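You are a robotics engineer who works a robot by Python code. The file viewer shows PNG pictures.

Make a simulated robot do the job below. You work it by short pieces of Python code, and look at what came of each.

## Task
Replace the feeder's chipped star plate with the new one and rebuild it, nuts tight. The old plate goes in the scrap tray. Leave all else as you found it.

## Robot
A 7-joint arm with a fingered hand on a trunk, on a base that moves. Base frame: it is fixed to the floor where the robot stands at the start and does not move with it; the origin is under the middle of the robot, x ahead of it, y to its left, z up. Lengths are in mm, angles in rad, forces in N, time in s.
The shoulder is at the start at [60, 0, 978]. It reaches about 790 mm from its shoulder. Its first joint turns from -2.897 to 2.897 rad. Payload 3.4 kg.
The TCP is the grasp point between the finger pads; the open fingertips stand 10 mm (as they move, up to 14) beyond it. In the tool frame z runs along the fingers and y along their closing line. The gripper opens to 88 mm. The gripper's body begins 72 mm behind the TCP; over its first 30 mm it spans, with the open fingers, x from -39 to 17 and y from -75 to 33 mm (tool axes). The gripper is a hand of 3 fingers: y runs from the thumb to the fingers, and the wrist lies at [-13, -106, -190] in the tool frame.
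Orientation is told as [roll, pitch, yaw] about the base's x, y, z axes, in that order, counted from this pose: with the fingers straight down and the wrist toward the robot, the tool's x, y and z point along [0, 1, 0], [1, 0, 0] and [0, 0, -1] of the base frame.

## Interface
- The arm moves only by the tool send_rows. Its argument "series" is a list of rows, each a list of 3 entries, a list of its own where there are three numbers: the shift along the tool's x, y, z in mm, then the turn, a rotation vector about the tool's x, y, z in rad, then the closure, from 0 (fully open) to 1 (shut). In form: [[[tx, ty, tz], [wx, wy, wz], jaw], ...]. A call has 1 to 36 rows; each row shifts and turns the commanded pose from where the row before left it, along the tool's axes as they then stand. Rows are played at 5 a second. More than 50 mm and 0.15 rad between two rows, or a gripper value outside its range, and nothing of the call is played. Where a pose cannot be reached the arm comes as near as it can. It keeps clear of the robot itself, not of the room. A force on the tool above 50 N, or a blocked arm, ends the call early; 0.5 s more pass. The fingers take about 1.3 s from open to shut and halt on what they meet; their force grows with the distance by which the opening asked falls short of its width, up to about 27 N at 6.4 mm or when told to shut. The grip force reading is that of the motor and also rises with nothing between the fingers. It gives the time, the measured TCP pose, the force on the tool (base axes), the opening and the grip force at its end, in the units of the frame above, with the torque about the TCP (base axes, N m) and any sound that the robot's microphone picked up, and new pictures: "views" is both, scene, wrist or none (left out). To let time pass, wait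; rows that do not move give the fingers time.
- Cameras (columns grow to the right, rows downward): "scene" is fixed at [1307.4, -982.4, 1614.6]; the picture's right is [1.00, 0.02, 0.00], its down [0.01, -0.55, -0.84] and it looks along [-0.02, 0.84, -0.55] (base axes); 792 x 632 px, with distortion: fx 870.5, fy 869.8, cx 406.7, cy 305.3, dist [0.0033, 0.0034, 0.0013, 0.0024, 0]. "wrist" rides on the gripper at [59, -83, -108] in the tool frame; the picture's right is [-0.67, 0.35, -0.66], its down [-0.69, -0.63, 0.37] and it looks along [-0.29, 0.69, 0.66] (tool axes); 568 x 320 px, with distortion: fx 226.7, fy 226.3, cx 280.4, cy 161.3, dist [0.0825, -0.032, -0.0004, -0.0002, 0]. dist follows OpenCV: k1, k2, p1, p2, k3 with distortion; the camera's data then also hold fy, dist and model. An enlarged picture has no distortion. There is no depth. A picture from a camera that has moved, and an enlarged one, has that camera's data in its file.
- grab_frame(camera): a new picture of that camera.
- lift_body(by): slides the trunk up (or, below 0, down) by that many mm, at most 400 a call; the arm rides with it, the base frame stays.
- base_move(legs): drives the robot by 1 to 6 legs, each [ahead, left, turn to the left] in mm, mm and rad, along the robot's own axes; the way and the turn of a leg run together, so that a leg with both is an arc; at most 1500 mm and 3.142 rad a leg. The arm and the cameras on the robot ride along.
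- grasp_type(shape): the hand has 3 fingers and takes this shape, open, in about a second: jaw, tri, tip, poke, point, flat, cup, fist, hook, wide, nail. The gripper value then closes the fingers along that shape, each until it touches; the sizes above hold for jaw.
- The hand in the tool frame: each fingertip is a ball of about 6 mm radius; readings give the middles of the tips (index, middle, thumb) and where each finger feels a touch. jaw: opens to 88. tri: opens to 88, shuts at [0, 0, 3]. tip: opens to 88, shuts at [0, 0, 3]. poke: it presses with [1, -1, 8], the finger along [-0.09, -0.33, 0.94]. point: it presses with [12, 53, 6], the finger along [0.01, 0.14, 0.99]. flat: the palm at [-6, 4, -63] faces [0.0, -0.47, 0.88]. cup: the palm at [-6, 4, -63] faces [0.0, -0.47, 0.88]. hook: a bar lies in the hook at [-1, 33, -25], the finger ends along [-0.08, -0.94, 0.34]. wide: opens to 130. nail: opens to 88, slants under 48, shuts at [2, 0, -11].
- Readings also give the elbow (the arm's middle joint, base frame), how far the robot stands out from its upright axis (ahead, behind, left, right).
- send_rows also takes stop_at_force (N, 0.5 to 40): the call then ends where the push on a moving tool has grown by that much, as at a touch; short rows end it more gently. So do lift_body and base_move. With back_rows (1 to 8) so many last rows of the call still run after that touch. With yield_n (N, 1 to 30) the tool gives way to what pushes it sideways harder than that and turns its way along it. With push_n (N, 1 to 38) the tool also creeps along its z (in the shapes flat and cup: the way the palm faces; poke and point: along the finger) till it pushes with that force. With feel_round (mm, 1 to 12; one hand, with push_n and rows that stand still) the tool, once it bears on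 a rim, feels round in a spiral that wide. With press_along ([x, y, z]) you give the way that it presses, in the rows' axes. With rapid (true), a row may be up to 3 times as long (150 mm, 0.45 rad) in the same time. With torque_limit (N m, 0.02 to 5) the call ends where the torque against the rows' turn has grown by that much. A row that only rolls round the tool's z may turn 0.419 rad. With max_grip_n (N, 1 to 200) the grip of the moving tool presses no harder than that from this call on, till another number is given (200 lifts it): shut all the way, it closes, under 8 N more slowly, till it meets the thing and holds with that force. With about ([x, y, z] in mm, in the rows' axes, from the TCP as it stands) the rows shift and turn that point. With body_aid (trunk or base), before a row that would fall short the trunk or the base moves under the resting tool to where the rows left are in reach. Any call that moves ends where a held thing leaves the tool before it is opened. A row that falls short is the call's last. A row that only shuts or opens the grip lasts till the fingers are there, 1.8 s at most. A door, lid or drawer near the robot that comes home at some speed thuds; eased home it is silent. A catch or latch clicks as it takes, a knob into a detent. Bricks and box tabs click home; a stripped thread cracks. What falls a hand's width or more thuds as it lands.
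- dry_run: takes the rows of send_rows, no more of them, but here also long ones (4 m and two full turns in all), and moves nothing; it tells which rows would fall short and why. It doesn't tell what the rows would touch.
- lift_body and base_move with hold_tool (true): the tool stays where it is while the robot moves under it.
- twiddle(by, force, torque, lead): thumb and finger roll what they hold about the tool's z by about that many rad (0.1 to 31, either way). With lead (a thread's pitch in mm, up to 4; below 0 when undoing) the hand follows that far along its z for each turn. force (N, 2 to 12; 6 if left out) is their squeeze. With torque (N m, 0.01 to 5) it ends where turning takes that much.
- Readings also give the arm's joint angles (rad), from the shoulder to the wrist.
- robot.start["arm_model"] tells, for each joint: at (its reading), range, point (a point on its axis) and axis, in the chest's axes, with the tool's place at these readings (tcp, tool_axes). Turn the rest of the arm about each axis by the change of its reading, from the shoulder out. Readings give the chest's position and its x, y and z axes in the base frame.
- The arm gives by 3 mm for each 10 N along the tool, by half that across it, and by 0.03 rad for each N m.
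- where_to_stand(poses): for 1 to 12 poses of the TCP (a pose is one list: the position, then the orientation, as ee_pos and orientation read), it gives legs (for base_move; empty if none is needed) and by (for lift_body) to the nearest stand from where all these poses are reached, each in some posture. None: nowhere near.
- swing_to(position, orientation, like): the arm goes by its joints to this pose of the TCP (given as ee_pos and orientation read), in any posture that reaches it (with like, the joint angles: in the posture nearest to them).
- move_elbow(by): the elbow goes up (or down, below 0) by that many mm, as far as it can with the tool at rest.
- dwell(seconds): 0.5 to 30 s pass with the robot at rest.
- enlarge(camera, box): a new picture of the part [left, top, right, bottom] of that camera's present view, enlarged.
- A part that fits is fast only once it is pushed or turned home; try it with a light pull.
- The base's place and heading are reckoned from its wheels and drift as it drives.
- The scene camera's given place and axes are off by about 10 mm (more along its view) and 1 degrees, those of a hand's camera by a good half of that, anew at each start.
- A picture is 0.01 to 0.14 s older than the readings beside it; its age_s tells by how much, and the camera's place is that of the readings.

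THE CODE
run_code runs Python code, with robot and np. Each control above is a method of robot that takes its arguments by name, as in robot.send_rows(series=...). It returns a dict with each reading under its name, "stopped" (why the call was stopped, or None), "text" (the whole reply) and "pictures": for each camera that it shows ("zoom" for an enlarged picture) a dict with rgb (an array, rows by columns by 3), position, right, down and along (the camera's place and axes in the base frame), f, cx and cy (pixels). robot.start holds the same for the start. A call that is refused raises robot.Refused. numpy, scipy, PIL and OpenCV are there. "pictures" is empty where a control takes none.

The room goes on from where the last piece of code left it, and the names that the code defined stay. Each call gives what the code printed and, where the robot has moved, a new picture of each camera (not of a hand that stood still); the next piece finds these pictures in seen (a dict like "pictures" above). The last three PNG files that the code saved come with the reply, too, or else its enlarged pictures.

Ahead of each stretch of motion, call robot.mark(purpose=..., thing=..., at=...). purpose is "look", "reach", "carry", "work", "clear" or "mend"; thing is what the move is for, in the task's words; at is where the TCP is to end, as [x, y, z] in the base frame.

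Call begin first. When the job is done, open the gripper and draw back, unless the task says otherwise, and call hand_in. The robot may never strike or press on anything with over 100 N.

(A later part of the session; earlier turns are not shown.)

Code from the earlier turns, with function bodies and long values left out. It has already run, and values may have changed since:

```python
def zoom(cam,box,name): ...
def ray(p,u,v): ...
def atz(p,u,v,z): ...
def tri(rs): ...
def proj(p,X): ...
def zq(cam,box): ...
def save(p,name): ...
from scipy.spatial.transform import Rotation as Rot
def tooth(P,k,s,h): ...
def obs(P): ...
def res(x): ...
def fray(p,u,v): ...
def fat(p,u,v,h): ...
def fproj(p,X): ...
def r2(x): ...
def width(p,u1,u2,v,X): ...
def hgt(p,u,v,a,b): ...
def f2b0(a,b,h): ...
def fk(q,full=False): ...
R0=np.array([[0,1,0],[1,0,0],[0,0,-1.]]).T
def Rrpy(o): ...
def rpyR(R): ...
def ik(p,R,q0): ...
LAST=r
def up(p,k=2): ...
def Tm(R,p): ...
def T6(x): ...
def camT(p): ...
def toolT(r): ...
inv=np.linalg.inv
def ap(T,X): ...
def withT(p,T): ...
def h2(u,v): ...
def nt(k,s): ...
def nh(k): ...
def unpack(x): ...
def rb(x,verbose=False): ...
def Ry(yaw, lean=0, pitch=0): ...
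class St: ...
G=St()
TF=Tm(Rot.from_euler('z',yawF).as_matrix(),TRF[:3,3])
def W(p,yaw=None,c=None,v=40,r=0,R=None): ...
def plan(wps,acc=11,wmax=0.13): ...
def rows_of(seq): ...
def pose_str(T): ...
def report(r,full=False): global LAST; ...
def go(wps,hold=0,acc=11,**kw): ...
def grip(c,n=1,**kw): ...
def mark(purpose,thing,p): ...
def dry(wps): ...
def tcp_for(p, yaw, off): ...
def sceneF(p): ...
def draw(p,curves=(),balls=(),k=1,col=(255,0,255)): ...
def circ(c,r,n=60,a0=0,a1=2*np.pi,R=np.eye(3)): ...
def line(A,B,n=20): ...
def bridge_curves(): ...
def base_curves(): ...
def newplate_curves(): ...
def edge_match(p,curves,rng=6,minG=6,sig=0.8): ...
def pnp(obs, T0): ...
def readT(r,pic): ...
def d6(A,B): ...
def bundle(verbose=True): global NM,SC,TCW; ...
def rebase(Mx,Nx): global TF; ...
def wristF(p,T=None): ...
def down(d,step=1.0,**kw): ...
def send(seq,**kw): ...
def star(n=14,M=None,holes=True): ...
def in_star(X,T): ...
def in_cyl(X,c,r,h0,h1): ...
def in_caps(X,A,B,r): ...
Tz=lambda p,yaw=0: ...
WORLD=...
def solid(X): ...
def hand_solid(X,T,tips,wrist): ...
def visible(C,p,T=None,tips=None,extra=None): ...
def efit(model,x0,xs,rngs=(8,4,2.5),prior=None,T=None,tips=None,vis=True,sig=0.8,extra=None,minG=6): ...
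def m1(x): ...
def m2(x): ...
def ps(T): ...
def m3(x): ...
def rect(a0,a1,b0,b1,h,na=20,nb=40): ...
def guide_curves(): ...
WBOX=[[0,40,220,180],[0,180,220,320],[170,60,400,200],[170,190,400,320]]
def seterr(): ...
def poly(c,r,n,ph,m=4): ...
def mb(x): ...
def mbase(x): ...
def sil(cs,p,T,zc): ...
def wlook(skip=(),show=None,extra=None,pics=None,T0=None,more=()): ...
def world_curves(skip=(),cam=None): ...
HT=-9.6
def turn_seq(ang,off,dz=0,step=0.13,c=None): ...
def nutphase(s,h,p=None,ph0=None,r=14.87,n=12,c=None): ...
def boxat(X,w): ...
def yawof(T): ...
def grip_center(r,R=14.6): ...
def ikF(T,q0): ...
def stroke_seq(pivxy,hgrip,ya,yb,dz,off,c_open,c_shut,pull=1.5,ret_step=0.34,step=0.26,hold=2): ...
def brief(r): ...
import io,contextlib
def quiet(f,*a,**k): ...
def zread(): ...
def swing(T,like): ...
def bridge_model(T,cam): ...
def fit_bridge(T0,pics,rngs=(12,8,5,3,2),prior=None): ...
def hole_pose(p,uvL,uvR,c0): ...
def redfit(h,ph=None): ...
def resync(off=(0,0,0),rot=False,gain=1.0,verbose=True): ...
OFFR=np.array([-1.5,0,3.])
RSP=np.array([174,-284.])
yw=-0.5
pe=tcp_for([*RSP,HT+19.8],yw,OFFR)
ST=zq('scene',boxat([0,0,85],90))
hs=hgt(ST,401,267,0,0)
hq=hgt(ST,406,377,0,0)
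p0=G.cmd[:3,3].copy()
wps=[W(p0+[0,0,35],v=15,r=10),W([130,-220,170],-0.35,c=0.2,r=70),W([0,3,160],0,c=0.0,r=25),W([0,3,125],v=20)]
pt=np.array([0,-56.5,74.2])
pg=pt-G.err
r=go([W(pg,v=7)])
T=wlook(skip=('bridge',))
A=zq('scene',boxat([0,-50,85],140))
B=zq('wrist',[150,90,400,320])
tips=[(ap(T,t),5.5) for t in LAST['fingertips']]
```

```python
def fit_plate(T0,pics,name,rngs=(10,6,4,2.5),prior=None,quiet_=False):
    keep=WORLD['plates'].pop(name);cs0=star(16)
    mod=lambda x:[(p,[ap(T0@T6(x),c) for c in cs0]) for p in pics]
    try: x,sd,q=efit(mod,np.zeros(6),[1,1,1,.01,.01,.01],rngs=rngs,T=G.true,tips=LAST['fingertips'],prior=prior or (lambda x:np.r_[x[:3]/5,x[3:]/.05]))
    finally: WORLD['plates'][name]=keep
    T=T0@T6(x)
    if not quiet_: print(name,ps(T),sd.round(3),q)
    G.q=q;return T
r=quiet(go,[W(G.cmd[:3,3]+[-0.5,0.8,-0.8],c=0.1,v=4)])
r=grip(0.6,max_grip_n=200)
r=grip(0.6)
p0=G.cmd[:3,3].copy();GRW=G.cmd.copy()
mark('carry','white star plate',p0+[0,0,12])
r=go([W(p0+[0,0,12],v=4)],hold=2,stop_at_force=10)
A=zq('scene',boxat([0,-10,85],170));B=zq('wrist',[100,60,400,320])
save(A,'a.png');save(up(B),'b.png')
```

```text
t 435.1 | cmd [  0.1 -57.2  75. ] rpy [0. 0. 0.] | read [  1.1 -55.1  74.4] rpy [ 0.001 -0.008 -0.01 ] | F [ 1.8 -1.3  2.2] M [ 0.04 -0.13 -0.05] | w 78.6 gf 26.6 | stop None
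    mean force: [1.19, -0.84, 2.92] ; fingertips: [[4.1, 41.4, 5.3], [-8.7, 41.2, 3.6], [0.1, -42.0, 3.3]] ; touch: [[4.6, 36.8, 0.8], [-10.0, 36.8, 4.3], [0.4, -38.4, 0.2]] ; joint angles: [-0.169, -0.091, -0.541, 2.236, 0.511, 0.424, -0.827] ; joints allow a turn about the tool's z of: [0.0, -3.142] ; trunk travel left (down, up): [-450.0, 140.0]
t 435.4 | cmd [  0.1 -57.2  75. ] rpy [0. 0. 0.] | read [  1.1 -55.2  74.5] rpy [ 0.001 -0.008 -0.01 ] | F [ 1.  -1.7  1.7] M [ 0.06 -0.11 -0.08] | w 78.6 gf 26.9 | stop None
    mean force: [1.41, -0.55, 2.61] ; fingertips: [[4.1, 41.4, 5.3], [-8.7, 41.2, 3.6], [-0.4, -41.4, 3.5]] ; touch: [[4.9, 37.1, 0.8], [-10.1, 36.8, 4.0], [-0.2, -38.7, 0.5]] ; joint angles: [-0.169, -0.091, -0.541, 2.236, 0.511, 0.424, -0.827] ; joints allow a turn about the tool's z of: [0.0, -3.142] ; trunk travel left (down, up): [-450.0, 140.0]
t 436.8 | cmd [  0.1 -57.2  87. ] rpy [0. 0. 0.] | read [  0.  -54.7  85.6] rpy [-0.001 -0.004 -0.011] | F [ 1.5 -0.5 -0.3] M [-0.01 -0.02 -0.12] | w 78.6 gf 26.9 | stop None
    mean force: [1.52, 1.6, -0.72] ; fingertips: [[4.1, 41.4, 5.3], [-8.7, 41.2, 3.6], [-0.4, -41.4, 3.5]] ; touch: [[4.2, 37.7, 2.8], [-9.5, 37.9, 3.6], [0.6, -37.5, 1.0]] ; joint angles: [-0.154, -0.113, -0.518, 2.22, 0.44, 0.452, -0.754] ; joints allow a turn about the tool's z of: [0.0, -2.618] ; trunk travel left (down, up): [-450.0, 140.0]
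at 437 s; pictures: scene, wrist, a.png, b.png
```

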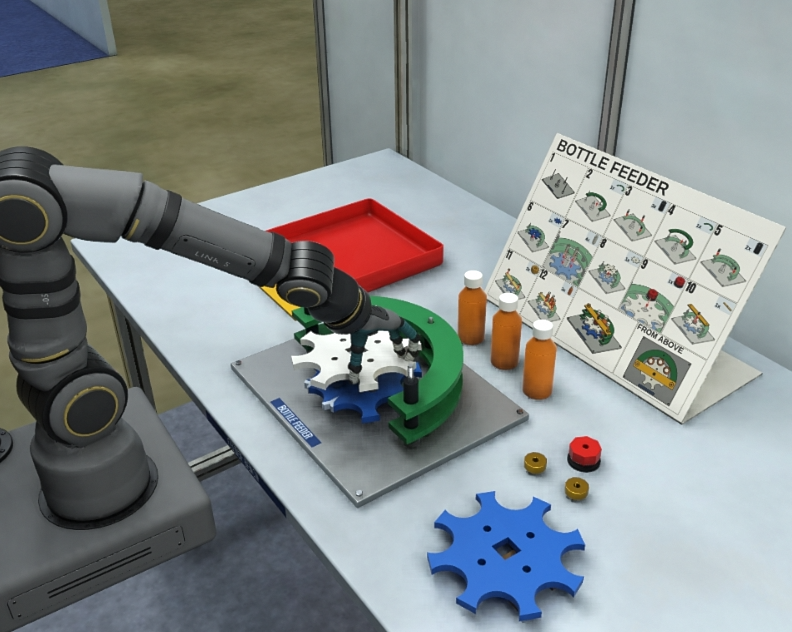

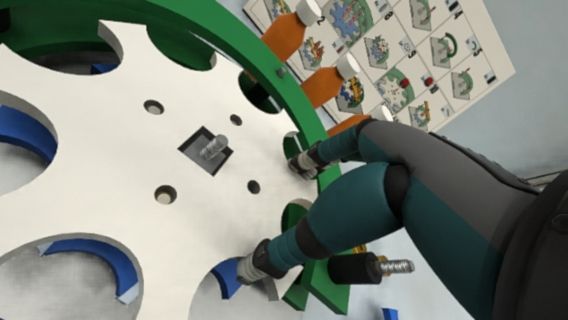

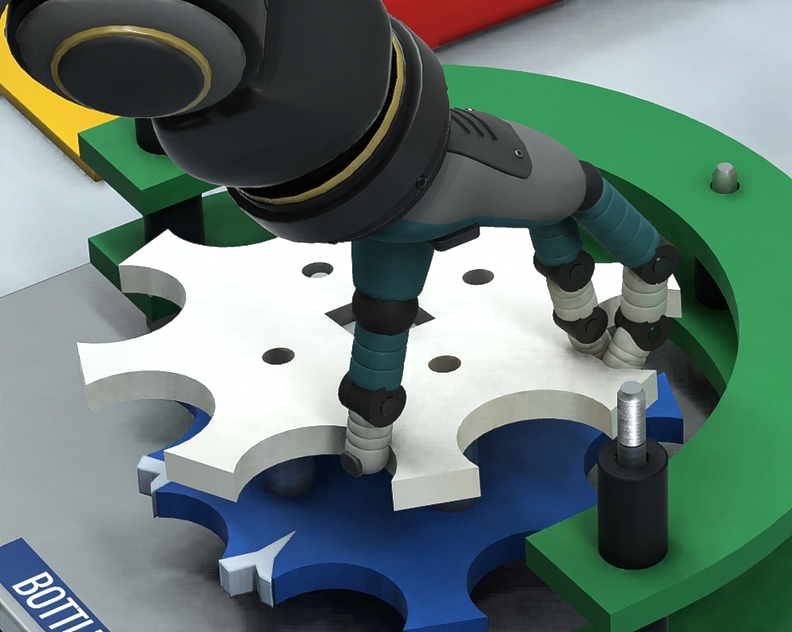

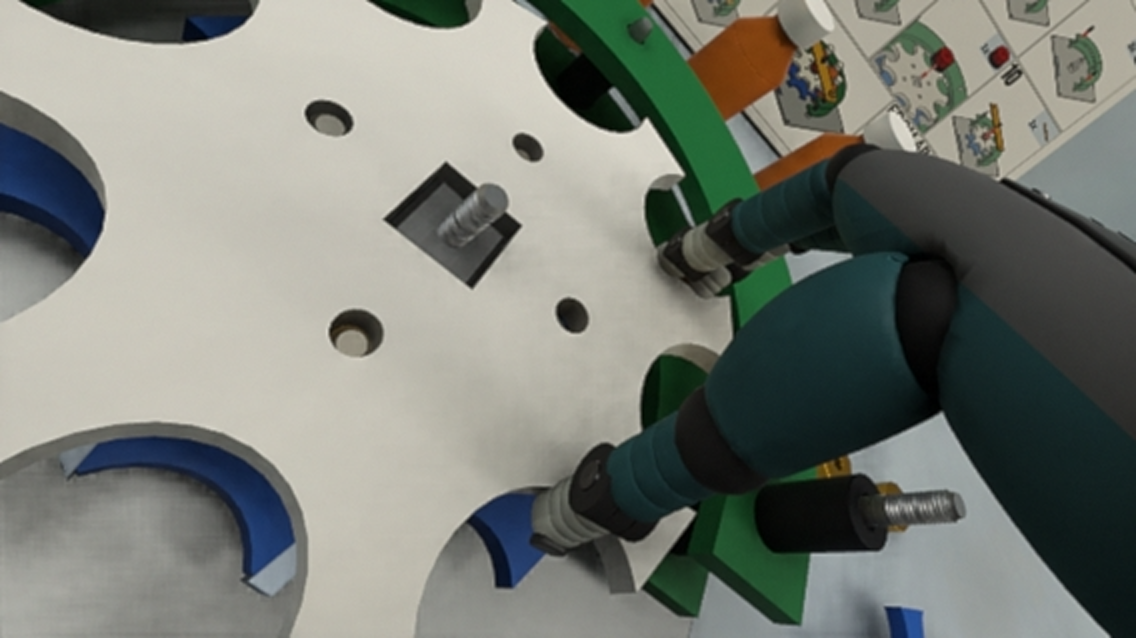

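```python
def plate_now(name,T0,box=170,rngs=(10,6,4,2.5)):
    T=quiet2(wlook,skip=('bridge',name))
    A=zq('scene',boxat(T0[:3,3],box));G.A=A
    Tp=fit_plate(T0,[sceneF(A)]+[wristF(p,G.true) for p in G.wp],name,rngs=rngs);WORLD['plates'][name]=Tp
    X=inv(G.true)@Tp;print('   hand',pose_str(G.true),'plate in hand',X[:3,3].round(1),'rel tilt',Rot.from_matrix(Tp[:3,:3]@(G.true[:3,:3]@R0.T).T).as_rotvec().round(3))
    return Tp
def quiet2(f,*a,**k):
    with contextlib.redirect_stdout(io.StringIO()): return f(*a,**k)
Tp=plate_now('white',Tm(Rot.from_euler('x',-0.11).as_matrix(),[0,1,79.5]),rngs=(14,10,6,4,2.5))
def lean_about(ang,axis='x',off=(0,0,3),step=0.04,dp=(0,0,0)):
    n=max(2,int(np.ceil(abs(ang)/step)));T0=G.cmd.copy();piv=ap(T0,off);seq=[]
    ax=T0[:3,1] if axis=='y_tool' else np.eye(3)['xyz'.index(axis)]
    for f in np.arange(1,n+1)/n:
        Rz=Rot.from_rotvec(ax*ang*f).as_matrix();seq.append((Tm(Rz@T0[:3,:3],piv+Rz@(T0[:3,3]-piv)+np.array(dp)*f),G.c))
    return seq
sq=lean_about(0.15);r=send(sq+[sq[-1]]*3)
Tp=plate_now('white',Tp,rngs=(14,10,6,4,2.5));save(G.A,'a.png')
```

```text
white [-0.3  1.4 79.6] rpy [-0.092  0.015 -0.001] [0.015 0.011 0.019 0.    0.    0.   ] (386, 385, 0.22)
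   hand [ -0.4 -55.8  85.8] rpy [-0.003 -0.007 -0.013] plate in hand [57.2 -0.7  6. ] rel tilt [-0.089  0.023  0.013]
t 438.4 | cmd [  0.1 -57.6  87. ] rpy [0.15 0.   0.  ] | read [  0.4 -56.5  84.8] rpy [ 0.152 -0.005 -0.012] | F [ 2.3 -0.5  0. ] M [-0.06 -0.08 -0.15] | w 79.0 gf 26.8 | stop None
    mean force: [1.68, 2.57, -0.82] ; fingertips: [[4.1, 41.4, 5.3], [-9.3, 42.3, 4.5], [-0.7, -40.8, 3.8]] ; touch: [[4.8, 37.9, 3.8], [-9.8, 39.9, 3.2], [0.2, -37.5, 1.0]] ; joint angles: [-0.157, -0.051, -0.621, 2.176, 0.723, 0.593, -0.977] ; joints allow a turn about the tool's z of: [0.175, -2.443] ; trunk travel left (down, up): [-450.0, 140.0]
white [-0.1  0.9 79.1] rpy [-0.077  0.031  0.011] [0.016 0.013 0.02  0.    0.    0.   ] (386, 385, 0.21)
   hand [ -0.3 -56.7  84.9] rpy [ 0.149 -0.008 -0.015] plate in hand [56.1 -0.6 14.2] rel tilt [-0.226  0.039  0.028]
at 438 s; pictures: scene, wrist, a.png
```

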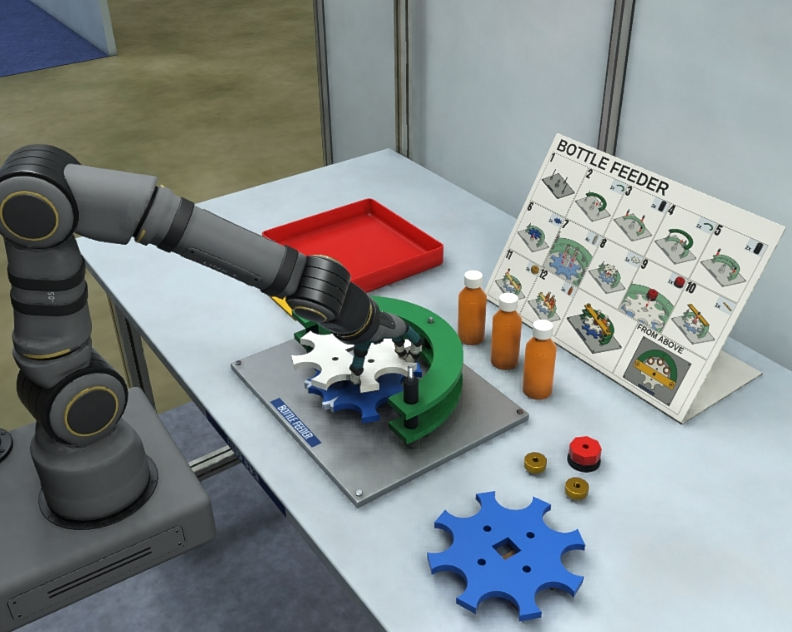

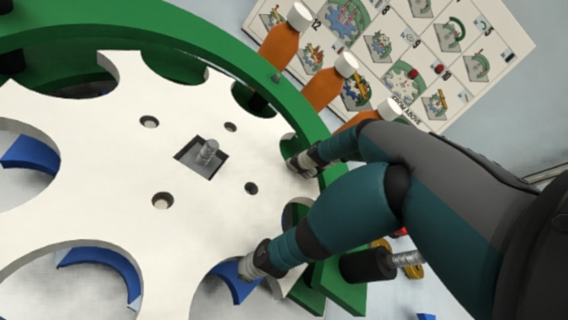

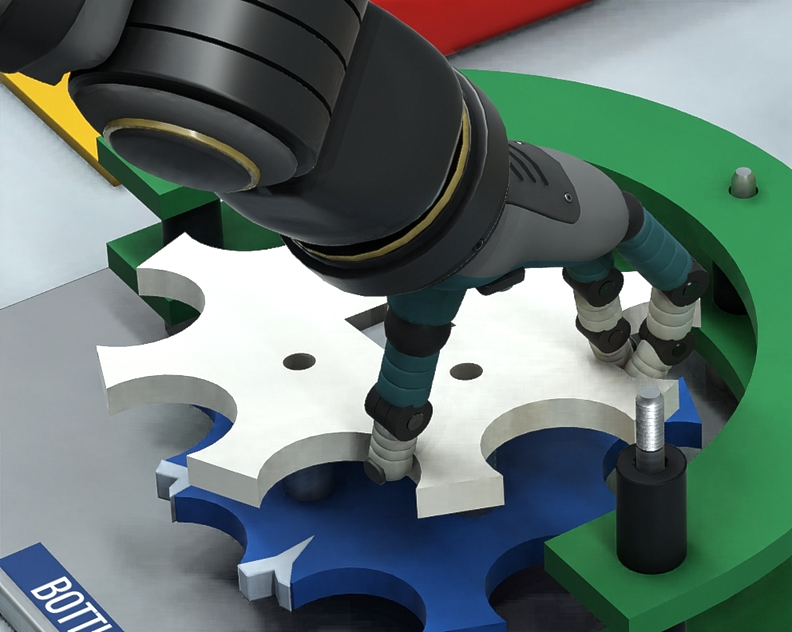

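```python
mark('mend','white star plate',GRW[:3,3])
r=go([W(GRW[:3,3]+[0.5,0.8,2.0],0,v=4)],stop_at_force=6)
r=grip(0.0)
Tp=plate_now('white',Tz([0,0,75.6]),rngs=(8,5,3,2.5));save(G.A,'a.png')
Tch=Tm(np.array(LAST['chest axes']).T,LAST['chest position'])
def ikS(T,q0,back=0,dz=0):
    C=Tch.copy();C[:3,3]+=-back*Tch[:3,0]+[0,0,dz];X=inv(C)@TF@T;q,e=ik(X[:3,3],X[:3,:3],np.array(q0,float));_,pts=fk(q,True)
    return q,e,ap(inv(TF)@C,pts[3]),ap(inv(TF)@C,pts[5])
for back,dz in((0,0),(0,-200),(130,0),(130,-100),(170,-60)):
    print(back,dz)
    for p,yw in(((-54,0,32),-1.571),((-54,0,74),-1.571),((-54,0,165),-1.571),((-80,-348,15),-1.61),((-130,390,0),-1.571),((175,320,30),-0.7)):
        T=Tm(Ry(yw,0.85),p);d=ap(inv(Tch)@TF,p)
        best=min((ikS(T,[-np.arctan2(d[1]+100,d[0]+back-200),0.3,0,1.9,s5,1.0,s7],back,dz) for s5,s7 in((-1.5,2),(-.5,1),(1.5,-1),(-2,1))),key=lambda s:s[1]*10+np.abs(s[0][[0,2,4,6]]).sum()*.1)
        print('  ',p,best[0].round(2),round(best[1],1),'elbow',best[2].round(0),'wrist',best[3].round(0))
```

```text
t 439.9 | cmd [  0.6 -56.4  77. ] rpy [0. 0. 0.] | read [  0.8 -55.3  76.7] rpy [ 0.005 -0.014 -0.01 ] | F [ 1.4 -2.6  2.8] M [ 0.12 -0.2  -0.19] | w 79.1 gf 27.3 | stop None
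    fingertips: [[4.1, 41.4, 5.3], [-9.3, 42.3, 4.5], [-2.0, -41.9, 4.4]] ; touch: [[4.4, 37.4, 2.9], [-9.7, 38.7, 3.8], [-1.2, -36.6, 1.7]] ; joint angles: [-0.171, -0.091, -0.545, 2.234, 0.524, 0.426, -0.836] ; joints allow a turn about the tool's z of: [0.0, -3.142] ; trunk travel left (down, up): [-450.0, 140.0]
t 446.4 | cmd [  0.6 -56.4  77. ] rpy [0. 0. 0.] | read [  0.4 -55.2  77.2] rpy [ 0.008 -0.022 -0.012] | F [-0.9 -0.7  0. ] M [-0.02 -0.02 -0.02] | w 75.8 gf 0.0 | stop None
    mean force: [0.65, -0.52, 0.27] ; fingertips: [[3.6, 43.5, 4.2], [-8.9, 46.2, 4.1], [-1.3, -43.3, 2.2]] ; touch: [[6.0, 38.1, 3.1], -, [-1.0, -37.4, 0.2]] ; joint angles: [-0.173, -0.098, -0.546, 2.241, 0.532, 0.419, -0.845] ; joints allow a turn about the tool's z of: [0.0, -3.142] ; trunk travel left (down, up): [-450.0, 140.0]
white [-0.   0.5 75.7] rpy [0.    0.    0.018] [0.014 0.01  0.018 0.    0.    0.   ] (366, 365, 0.19)
   hand [  0.8 -56.   77.1] rpy [ 0.005 -0.025 -0.013] plate in hand [56.5 -1.6  1.7] rel tilt [-0.005  0.025  0.031]
0 0
   (-54, 0, 32) [-0.61  0.03 -0.21  2.57  1.71 -0.94  0.31] 42.3 elbow [-333.   71.  406.] wrist [-153.  136.  159.]
   (-54, 0, 74) [-0.38 -0.2  -0.01  2.57  1.85 -0.95  0.03] 37.5 elbow [-387.   49.  409.] wrist [-159.  128.  210.]
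   (-54, 0, 165) [ 0.63 -0.84  0.71  2.57  2.79 -0.57 -0.98] 9.2 elbow [-494.  182.  340.] wrist [-195.  109.  289.]
   (-80, -348, 15) [ 1.08  0.39  0.01  2.19 -0.53 -0.49  1.4 ] 0.0 elbow [-314.  -62.  375.] wrist [-227. -236.  131.]
   (-130, 390, 0) [-1.68  0.8  -0.35  1.59 -0.59  1.43 -2.82] 0.0 elbow [-372.  265.  305.] wrist [-281.  496.  116.]
   (175, 320, 30) [-0.65  0.63 -0.09  1.72  1.18 -0.38  0.23] 0.0 elbow [-221.  156.  337.] wrist [ -3. 273. 146.]
0 -200
   (-54, 0, 32) [-0.05 -0.7   0.19  2.44  2.27 -0.93 -0.7 ] 0.0 elbow [-514.   61.  167.] wrist [-205.  106.  148.]
   (-54, 0, 74) [ 0.15 -0.73  0.28  2.3  -0.68  0.93  2.21] 0.0 elbow [-516.   93.  162.] wrist [-205.  106.  190.]
   (-54, 0, 165) [ 0.08 -0.64  0.21  1.96 -0.66  1.14  2.03] 0.0 elbow [-498.   79.  175.] wrist [-205.  106.  281.]
   (-80, -348, 15) [ 0.95 -0.05 -0.11  1.98  0.85  0.32  0.11] 0.0 elbow [-362.   35.  208.] wrist [-227. -236.  131.]
   (-130, 390, 0) [-1.18  0.45  0.31  1.41 -0.94  1.95 -3.  ] 0.0 elbow [-320.  190.  166.] wrist [-281.  496.  116.]
   (175, 320, 30) [-0.48  0.33  0.12  1.47 -0.89  0.55  2.12] 0.0 elbow [-267.  109.  182.] wrist [ -3. 273. 146.]
130 0
   (-54, 0, 32) [-0.35  0.27 -0.16  2.3   1.4  -0.74  0.41] 0.0 elbow [-403.   86.  389.] wrist [-205.  106.  148.]
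   (-54, 0, 74) [-0.28  0.13 -0.09  2.29  1.54 -0.75  0.19] 0.0 elbow [-434.   74.  400.] wrist [-205.  106.  190.]
   (-54, 0, 165) [-0.13 -0.08  0.06  2.18  1.86 -0.79 -0.26] 0.0 elbow [-487.   64.  409.] wrist [-205.  106.  281.]
   (-80, -348, 15) [ 0.72  0.6  -0.07  1.83 -0.06 -0.3   1.18] 0.0 elbow [-376.  -62.  343.] wrist [-227. -236.  131.]
   (-130, 390, 0) [-1.33  0.91 -0.27  1.36  2.38 -1.36  0.16] 0.0 elbow [-429.  275.  280.] wrist [-281.  496.  116.]
   (175, 320, 30) [-0.66  1.1  -0.45  0.94 -0.21  0.21  1.79] 0.0 elbow [-291.  191.  236.] wrist [ -3. 273. 146.]
130 -100
   (-54, 0, 32) [-0.18 -0.01  0.02  2.23  1.74 -0.77 -0.1 ] 0.0 elbow [-470.   65.  307.] wrist [-205.  106.  148.]
   (-54, 0, 74) [-0.12 -0.09  0.07  2.16  1.89 -0.8  -0.3 ] 0.0 elbow [-491.   64.  309.] wrist [-205.  106.  190.]
   (-54, 0, 165) [-0.1  -0.18  0.08  1.95  2.13 -0.92 -0.67] 0.0 elbow [-513.   63.  309.] wrist [-205.  106.  281.]
   (-80, -348, 15) [ 0.76  0.38 -0.03  1.79 -0.19 -0.04  1.28] 0.0 elbow [-413.  -31.  276.] wrist [-227. -236.  131.]
   (-130, 390, 0) [-1.33  0.72 -0.27  1.33  2.35 -1.5   0.  ] 0.0 elbow [-436.  246.  221.] wrist [-281.  496.  116.]
   (175, 320, 30) [-0.54  0.94 -0.22  0.84 -0.35  0.43  1.71] 0.0 elbow [-295.  165.  173.] wrist [ -3. 273. 146.]
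170 -60
   (-54, 0, 32) [-0.32  0.21 -0.15  2.11  1.64 -0.71  0.04] 0.0 elbow [-455.   81.  334.] wrist [-205.  106.  148.]
   (-54, 0, 74) [-0.25  0.12 -0.08  2.07  1.77 -0.75 -0.15] 0.0 elbow [-476.   73.  341.] wrist [-205.  106.  190.]
   (-54, 0, 165) [-0.17 -0.    0.01  1.9   2.03 -0.85 -0.53] 0.0 elbow [-508.   67.  347.] wrist [-205.  106.  281.]
   (-80, -348, 15) [ 0.56  0.56 -0.19  1.67 -0.08 -0.09  1.28] 0.0 elbow [-408.  -37.  290.] wrist [-227. -236.  131.]
   (-130, 390, 0) [-1.23  0.85 -0.25  1.23  2.33 -1.42  0.  ] 0.0 elbow [-451.  261.  233.] wrist [-281.  496.  116.]
   (175, 320, 30) [-0.45  1.35 -0.29  0.24 -0.12  0.59  1.56] 4.2 elbow [-297.  158.  112.] wrist [ -8. 271. 143.]
at 449 s; pictures: scene, wrist, a.png
```

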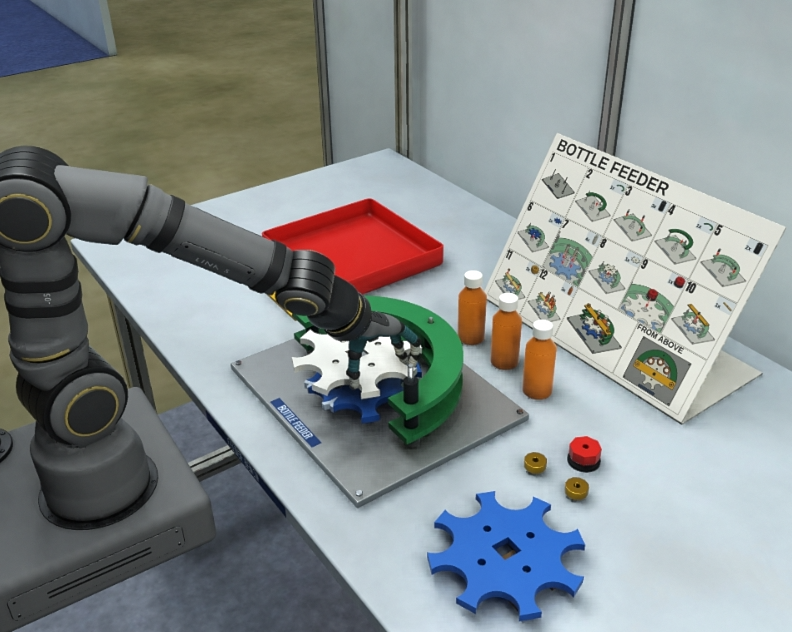

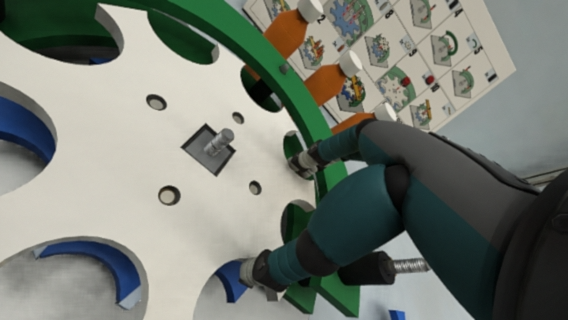

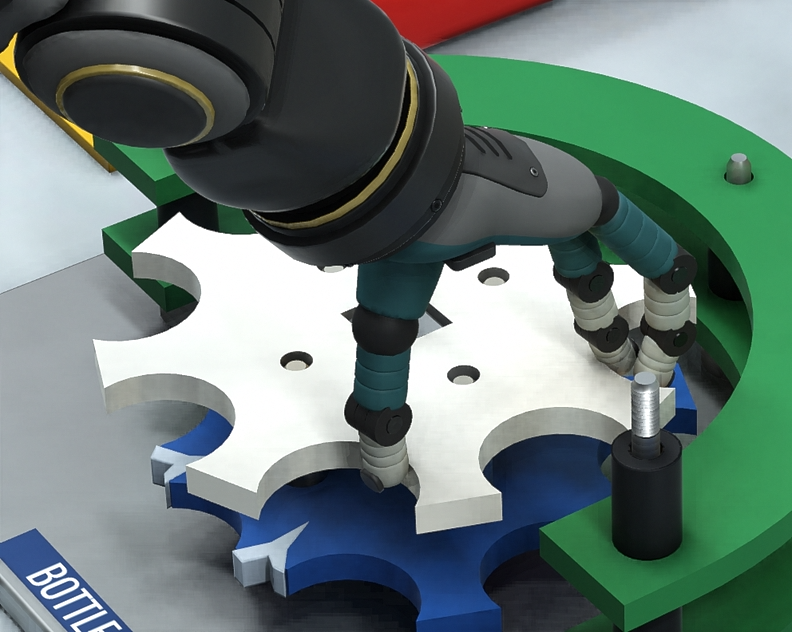

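```python
resync(rot=True)
mark('clear','white star plate',[0,-40,175])
r=grip(0.0)
print(r['fingertips'])
assert r['gripper_width']>82
r=go([W(G.cmd[:3,3]+[0,0,25],v=12),W([-10,-35,185],0,v=35)])
mark('reach','white star plate',[-137,-10,185])
r=robot.base_move(legs=[[-128,21,0]]);print(r['text']);LAST=r
```

```text
resync [0.1 0.8 0.2] rot [ 0.008 -0.022 -0.012]
t 451.9 | cmd [  0.7 -55.6  77.1] rpy [ 0.008 -0.022 -0.012] | read [  0.6 -55.1  76.9] rpy [ 0.005 -0.02  -0.012] | F [ 0.1 -1.5  0.3] M [ 0.   -0.05 -0.01] | w 75.8 gf 0.0 | stop None
    mean force: [0.56, -0.81, -0.07] ; fingertips: [[3.8, 41.7, 4.1], [-8.9, 46.2, 4.1], [-1.3, -43.3, 2.2]] ; touch: [[6.2, 36.3, 3.6], -, [-0.6, -37.6, 0.8]] ; joint angles: [-0.173, -0.098, -0.546, 2.243, 0.532, 0.417, -0.843] ; joints allow a turn about the tool's z of: [0.0, -3.142] ; trunk travel left (down, up): [-450.0, 140.0]
[[3.8, 41.7, 4.1], [-8.9, 46.2, 4.1], [-1.3, -43.3, 2.2]]
Traceback (most recent call last):
  File "code73", line 6, in <module>
    assert r['gripper_width']>82
           ^^^^^^^^^^^^^^^^^^^^^
AssertionError
at 452 s; pictures: scene, wrist, 428_zoom.png
```

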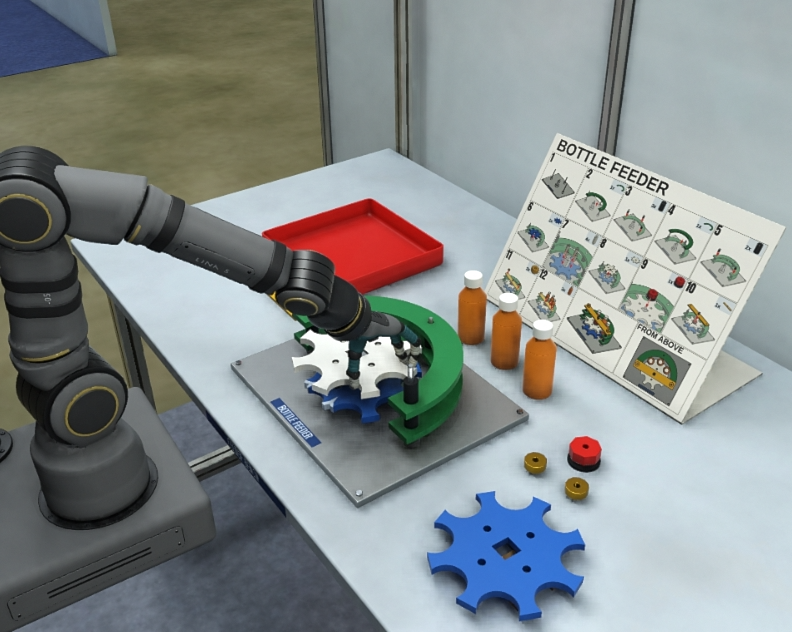

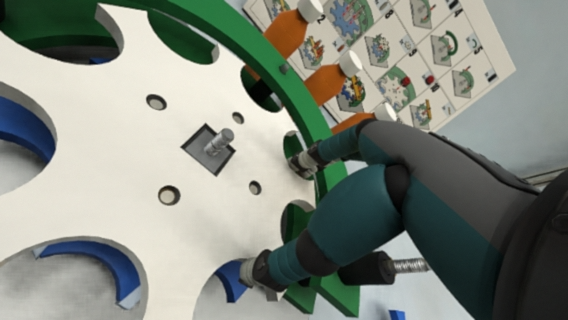

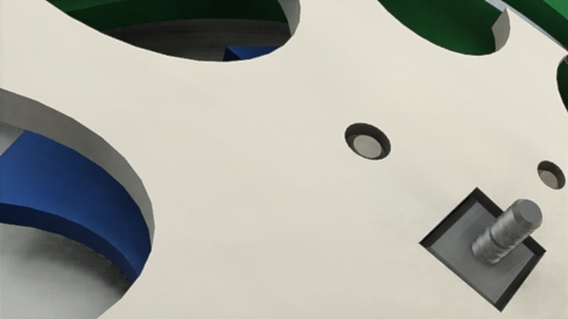

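```python
print(LAST['text'])
r=robot.grasp_type(shape='jaw');G.c=0;report(r,True)
```

```text
time: 451.9
ee_pos: [1232.9, -58.0, 908.1]
orientation: [0.005, -0.02, 0.628]
ft_force: [1.0, -1.1, 0.3]
mean force: [0.56, -0.81, -0.07]
moment: [0.03, -0.04, -0.01]
gripper_width: 75.8
gripper_force: 0.0
shape: jaw
fingertips: [[3.8, 41.7, 4.1], [-8.9, 46.2, 4.1], [-1.3, -43.3, 2.2]]
touch: [[6.2, 36.3, 3.6], -, [-0.6, -37.6, 0.8]]
joint angles: [-0.173, -0.098, -0.546, 2.243, 0.532, 0.417, -0.843]
elbow: [883.6, -203.5, 1237.7]
joints allow a turn about the tool's z of: [0.0, -3.142]
trunk travel left (down, up): [-450.0, 140.0]
robot x, y, heading: [819.9, -225.6, 0.599]
stands out: [499.0, 277.0, 276.0, 278.0]
chest position: [818.8, -225.3, 977.4]
chest axes: [[0.8268, 0.5624, 0.0005], [-0.5624, 0.8268, -0.0002], [-0.0006, -0.0001, 1.0]]
t 454.9 | cmd [  0.7 -55.6  77.1] rpy [ 0.008 -0.022 -0.012] | read [  0.5 -54.7  76.7] rpy [ 0.005 -0.018 -0.012] | F [0.2 0.4 0.3] M [ 0.01  0.03 -0.02] | w 85.7 gf 0.1 | stop None
    time: 454.9 ; ee_pos: [1232.6, -57.8, 907.9] ; orientation: [0.005, -0.018, 0.628] ; ft_force: [-0.1, 0.4, 0.3] ; moment: [-0.01, 0.03, -0.02] ; gripper_width: 85.7 ; gripper_force: 0.1 ; shape: jaw ; fingertips: [[5.1, 49.1, 1.6], [-8.7, 50.2, 2.1], [0.2, -51.1, 0.4]] ; joint angles: [-0.171, -0.098, -0.546, 2.241, 0.531, 0.419, -0.841] ; elbow: [883.6, -203.5, 1237.7] ; trunk travel left (down, up): [-450.0, 140.0] ; robot x, y, heading: [819.8, -225.6, 0.599] ; stands out: [500.0, 277.0, 276.0, 278.0] ; chest position: [818.7, -225.2, 977.4] ; chest axes: [[0.8268, 0.5625, 0.0005], [-0.5625, 0.8268, -0.0004], [-0.0006, 0.0, 1.0]]
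at 455 s; pictures: scene, wrist
```

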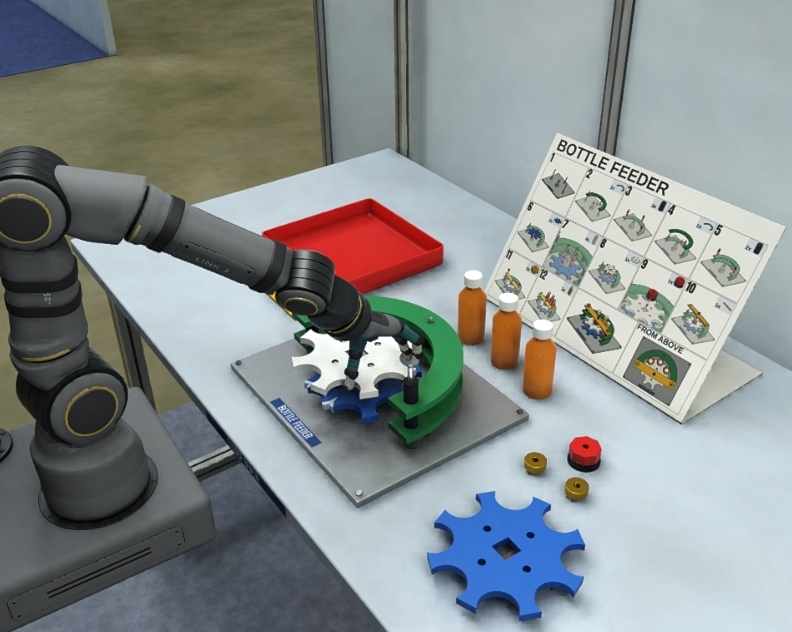

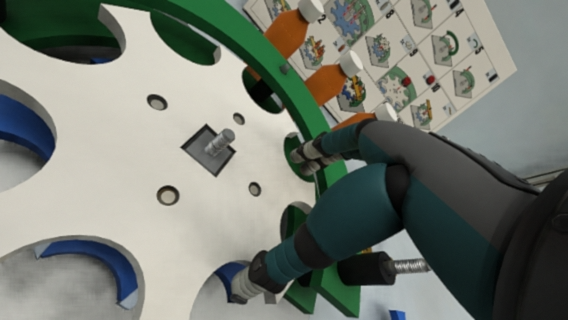

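```python
r=quiet(go,[W(G.cmd[:3,3]+[0,0,25],v=12),W([-10,-35,185],0,v=35)])
resync(rot=True);Rb0=np.array(LAST['robot x, y, heading']);Tbefore=G.cmd.copy()
mark('reach','white star plate',[-137,-10,185])
r=robot.base_move(legs=[[-128,21,0]]);print(r['text']);LAST=r
A_,B_=readT(LAST,zq('wrist',WBOX[0]));G.cmd=A_.copy();G.cmd[:3,3]=(A_[:3,3]+B_[:3,3])/2
G.err=np.zeros(3);print(pose_str(G.cmd))
cs=world_curves(('bridge',),(G.cmd@TCW)[:3,3]);save(draw(wristF(seen['wrist'] if False else zq('wrist',[0,0,400,320])),cs,k=2),'a.png')
```

```text
resync [ 2.   0.4 -0.6] rot [-0.009  0.016  0.005]
time: 458.1
ee_pos: [1097.9, -99.4, 1014.2]
orientation: [-0.009, 0.018, 0.645]
ft_force: [0.3, -0.8, 0.1]
moment: [0.0, 0.0, -0.01]
gripper_width: 85.6
gripper_force: 0.1
shape: jaw
fingertips: [[5.1, 49.1, 1.6], [-8.7, 50.2, 2.1], [-0.3, -49.6, 1.3]]
joint angles: [-0.084, -0.269, -0.346, 2.032, 0.134, 0.766, -0.396]
elbow: [731.6, -279.5, 1238.2]
trunk travel left (down, up): [-450.0, 140.0]
robot x, y, heading: [703.8, -279.7, 0.595]
stands out: [492.0, 276.0, 273.0, 269.0]
chest position: [704.7, -279.9, 976.4]
chest axes: [[0.8276, 0.5613, -0.0003], [-0.5613, 0.8276, -0.0003], [0.0001, 0.0004, 1.0]]
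[-133.1   -7.9  182.9] rpy [-0.009  0.018  0.005]
at 458 s; pictures: scene, wrist, a.png
```

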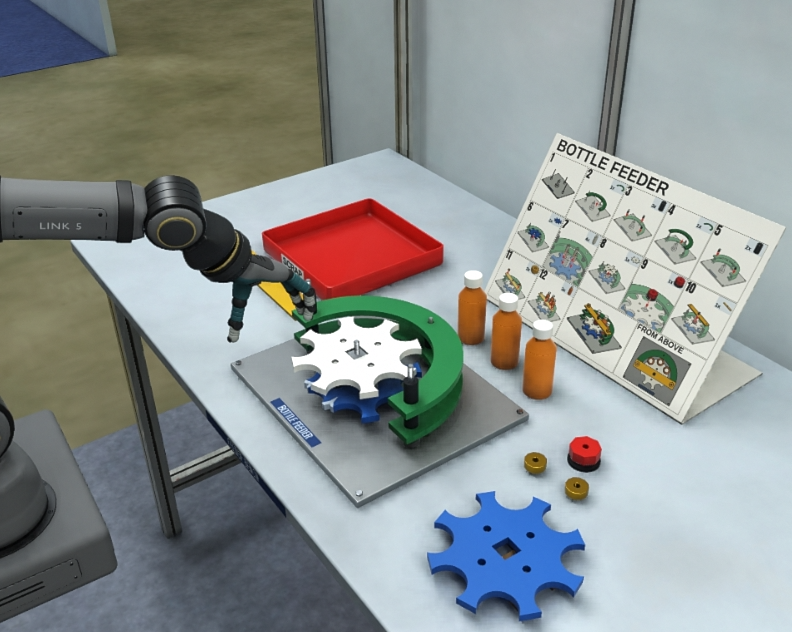

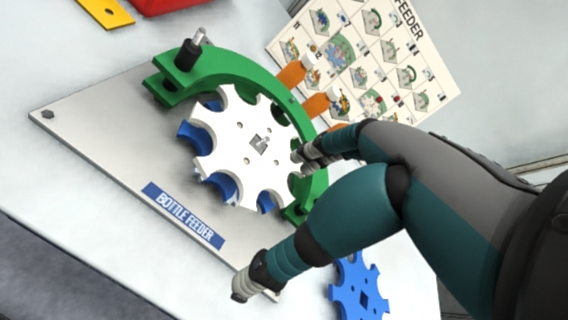

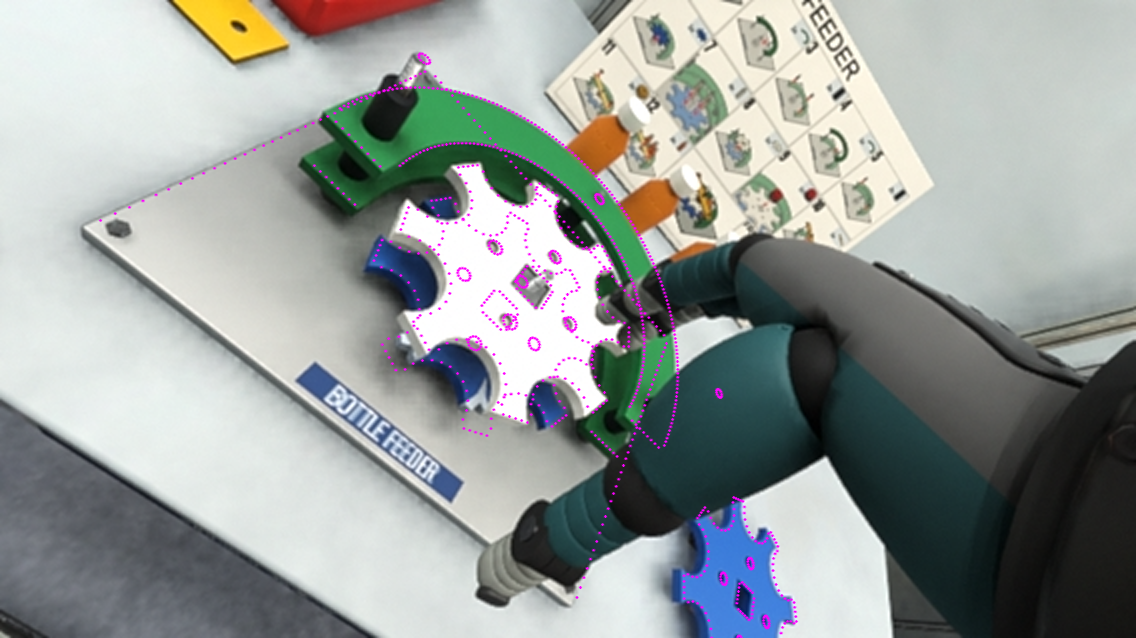

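```python
T=wlook(skip=('bridge',));seterr()
r=robot.grasp_type(shape='tip');G.c=0;LAST=r
Tch=Tm(np.array(LAST['chest axes']).T,LAST['chest position'])
def Tlean(ball,yaw,lean,zt=3.5):
    R=Ry(yaw,lean);return Tm(R,np.array(ball,float)-zt*R[:,2])
Tpre=Tlean([-54.5-8,0,72+40],-np.pi/2,0.72)
qa=np.array(LAST['joint angles'])
for ql in ([-0.3,0.1,-0.1,2.2,1.5,-0.75,0.2],[0.3,0.1,0.6,2.2,-1.2,0.75,2.4],[-0.8,0.1,-0.9,2.2,-1.6,0.75,2.8]):
    qb,e=ikF(Tpre,np.array(ql));print(qb.round(2),round(e,1))
    for f in np.linspace(0,1,7):
        X,pts=fk(qa+(qb-qa)*f,True);X=inv(TF)@Tch@X;print('  ',X[:3,3].round(0),rpyR(X[:3,:3]).round(2),ap(inv(TF)@Tch,pts[3]).round(0))
seq=plan([W(Tpre[:3,3],R=Tpre[:3,:3])],wmax=.14);print(len(seq),robot.dry_run(series=rows_of(seq))['text'])
```

```text
TRUE [-132.1   -8.5  183. ] rpy [-0.011  0.016  0.002] true-cmd [ 0.927 -0.595  0.022 -0.002 -0.002 -0.003] | true-read [ 0.2 -0.9 -0.1] [ 1.6 -0.3  0.1] sd [0.06 0.06 0.08] (689, 631, 0.22) coarse [ 0.75 -0.75  0.  ]
[-0.27 -0.03 -0.14  2.24  1.87 -0.75 -0.31] 0.0
   [-133.  -10.  184.] [-0.01  0.02  0.  ] [-534.   67.  405.]
   [-78.  35. 196.] [ 0.2  -0.19 -0.11] [-523.   67.  406.]
   [-37.  57. 209.] [ 0.44 -0.31 -0.34] [-512.   69.  407.]
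   [-12.  56. 211.] [ 0.66 -0.32 -0.65] [-500.   71.  408.]
   [ -5.  39. 196.] [ 0.8  -0.23 -0.96] [-489.   73.  408.]
   [-22.  17. 161.] [ 0.82 -0.11 -1.26] [-479.   77.  408.]
   [-65.   0. 115.] [ 0.72 -0.   -1.57] [-468.   81.  407.]
[ 0.39 -0.03  0.52  2.24 -1.26  0.73  2.82] 0.0
   [-133.  -10.  184.] [-0.01  0.02  0.  ] [-534.   67.  405.]
   [-136.   -7.  158.] [ 0.02  0.1  -0.33] [-523.   74.  407.]
   [-132.  -10.  138.] [ 0.04  0.1  -0.66] [-512.   80.  408.]
   [-121.  -13.  124.] [ 0.1   0.04 -0.95] [-500.   84.  408.]
   [-106.  -15.  115.] [ 0.24 -0.04 -1.21] [-489.   86.  408.]
   [-86. -12. 113.] [ 0.46 -0.06 -1.42] [-479.   87.  408.]
   [-65.  -0. 115.] [ 0.72  0.   -1.57] [-468.   86.  407.]
[-0.92 -0.04 -0.78  2.24 -1.29  0.76  2.84] 0.0
   [-133.  -10.  184.] [-0.01  0.02  0.  ] [-534.   67.  405.]
   [-136.   -6.  153.] [ 0.07  0.13 -0.32] [-523.   61.  406.]
   [-133.   -6.  128.] [ 0.09  0.16 -0.64] [-510.   58.  407.]
   [-124.   -9.  111.] [ 0.13  0.12 -0.94] [-498.   58.  407.]
   [-108.  -12.  103.] [ 0.24  0.04 -1.2 ] [-486.   61.  407.]
   [-87. -10. 104.] [ 0.45 -0.02 -1.42] [-476.   67.  407.]
   [-65.  -0. 115.] [ 0.72 -0.   -1.57] [-468.   75.  407.]
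17 every row is in reach
fingertips at the last pose, as now bent (base frame): [[1177.0, -92.0, 945.0], [1123.0, -67.0, 968.0], [1118.0, -12.0, 946.0]]
at 459 s; pictures: scene, wrist, 440_zoom.png, 441_zoom.png, 442_zoom.png
```

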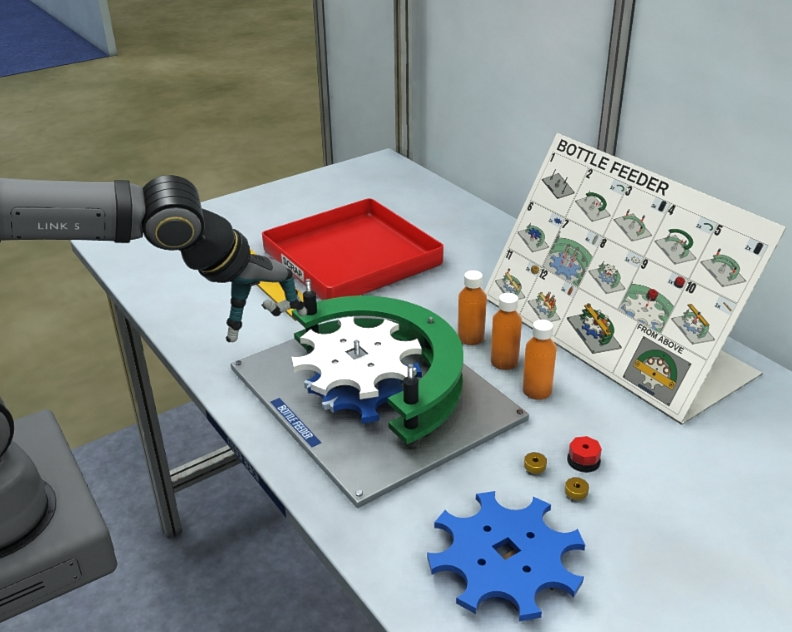

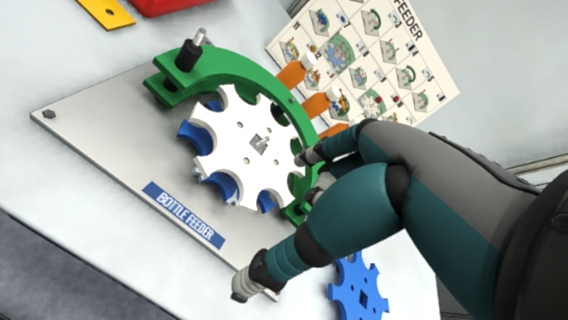

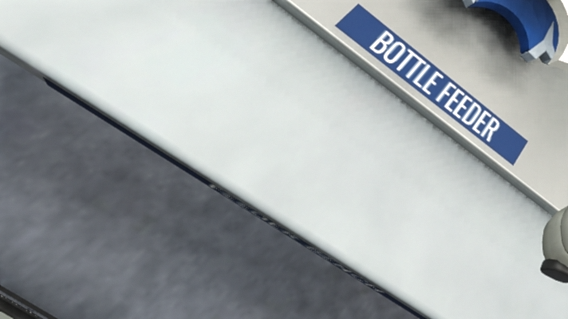

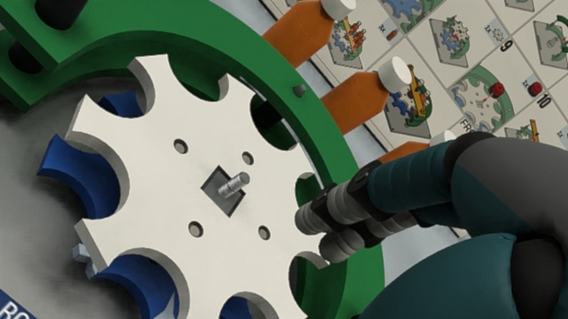

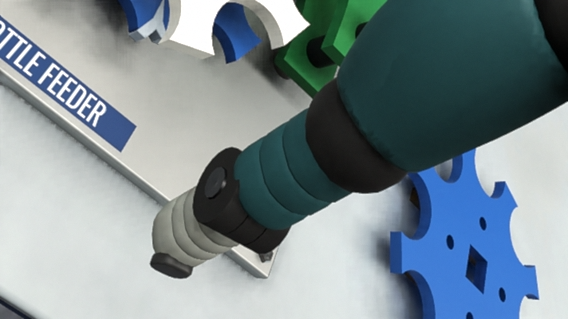

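```python
WP=WORLD['plates']['white']
Tpre=Tlean([-54.5,0,72+42],-np.pi/2,0.72)
mark('reach','white star plate',Tlean([-54.5,0,72],-np.pi/2,0.72)[:3,3])
r=swing(Tpre,[-0.27,-0.03,-0.14,2.24,1.87,-0.75,-0.31])
T=wlook(skip=('bridge',),show='c.png');seterr()
A=zq('scene',boxat([-70,0,115],150));B=zq('wrist',[150,60,430,320])
tips=[(ap(T,t),5.5) for t in LAST['fingertips']]
save(draw(sceneF(A),[],tips),'a.png');save(draw(wristF(B,T),[],tips,2),'b.png')
```

```text
t 461.5 | cmd [-56.8  -0.  116.6] rpy [ 0.72   0.    -1.571] | read [-56.8  -0.6 117.1] rpy [ 0.72   0.    -1.568] | F [ 0.4 -0.4  0.1] M [ 0.   -0.01  0.03] | w 87.9 gf 0.1 | stop None
    fingertips: [[0.0, 48.6, 2.4], [-7.8, -3.6, -40.9], [-0.3, -49.6, 1.3]] ; joint angles: [-0.182, 0.002, -0.059, 2.197, 1.88, -0.738, -0.332] ; trunk travel left (down, up): [-450.0, 140.0]
TRUE [-54.8  -0.1 116.5] rpy [ 0.718 -0.009 -1.573] true-cmd [ 2.057 -0.081 -0.159 -0.009  0.002 -0.002] | true-read [ 2.1  0.5 -0.7] [0.9 0.3 0. ] sd [0.04 0.03 0.06] (615, 562, 0.24) coarse [-0.75  0.    0.  ]
at 462 s; pictures: scene, wrist, c.png, a.png, b.png
```

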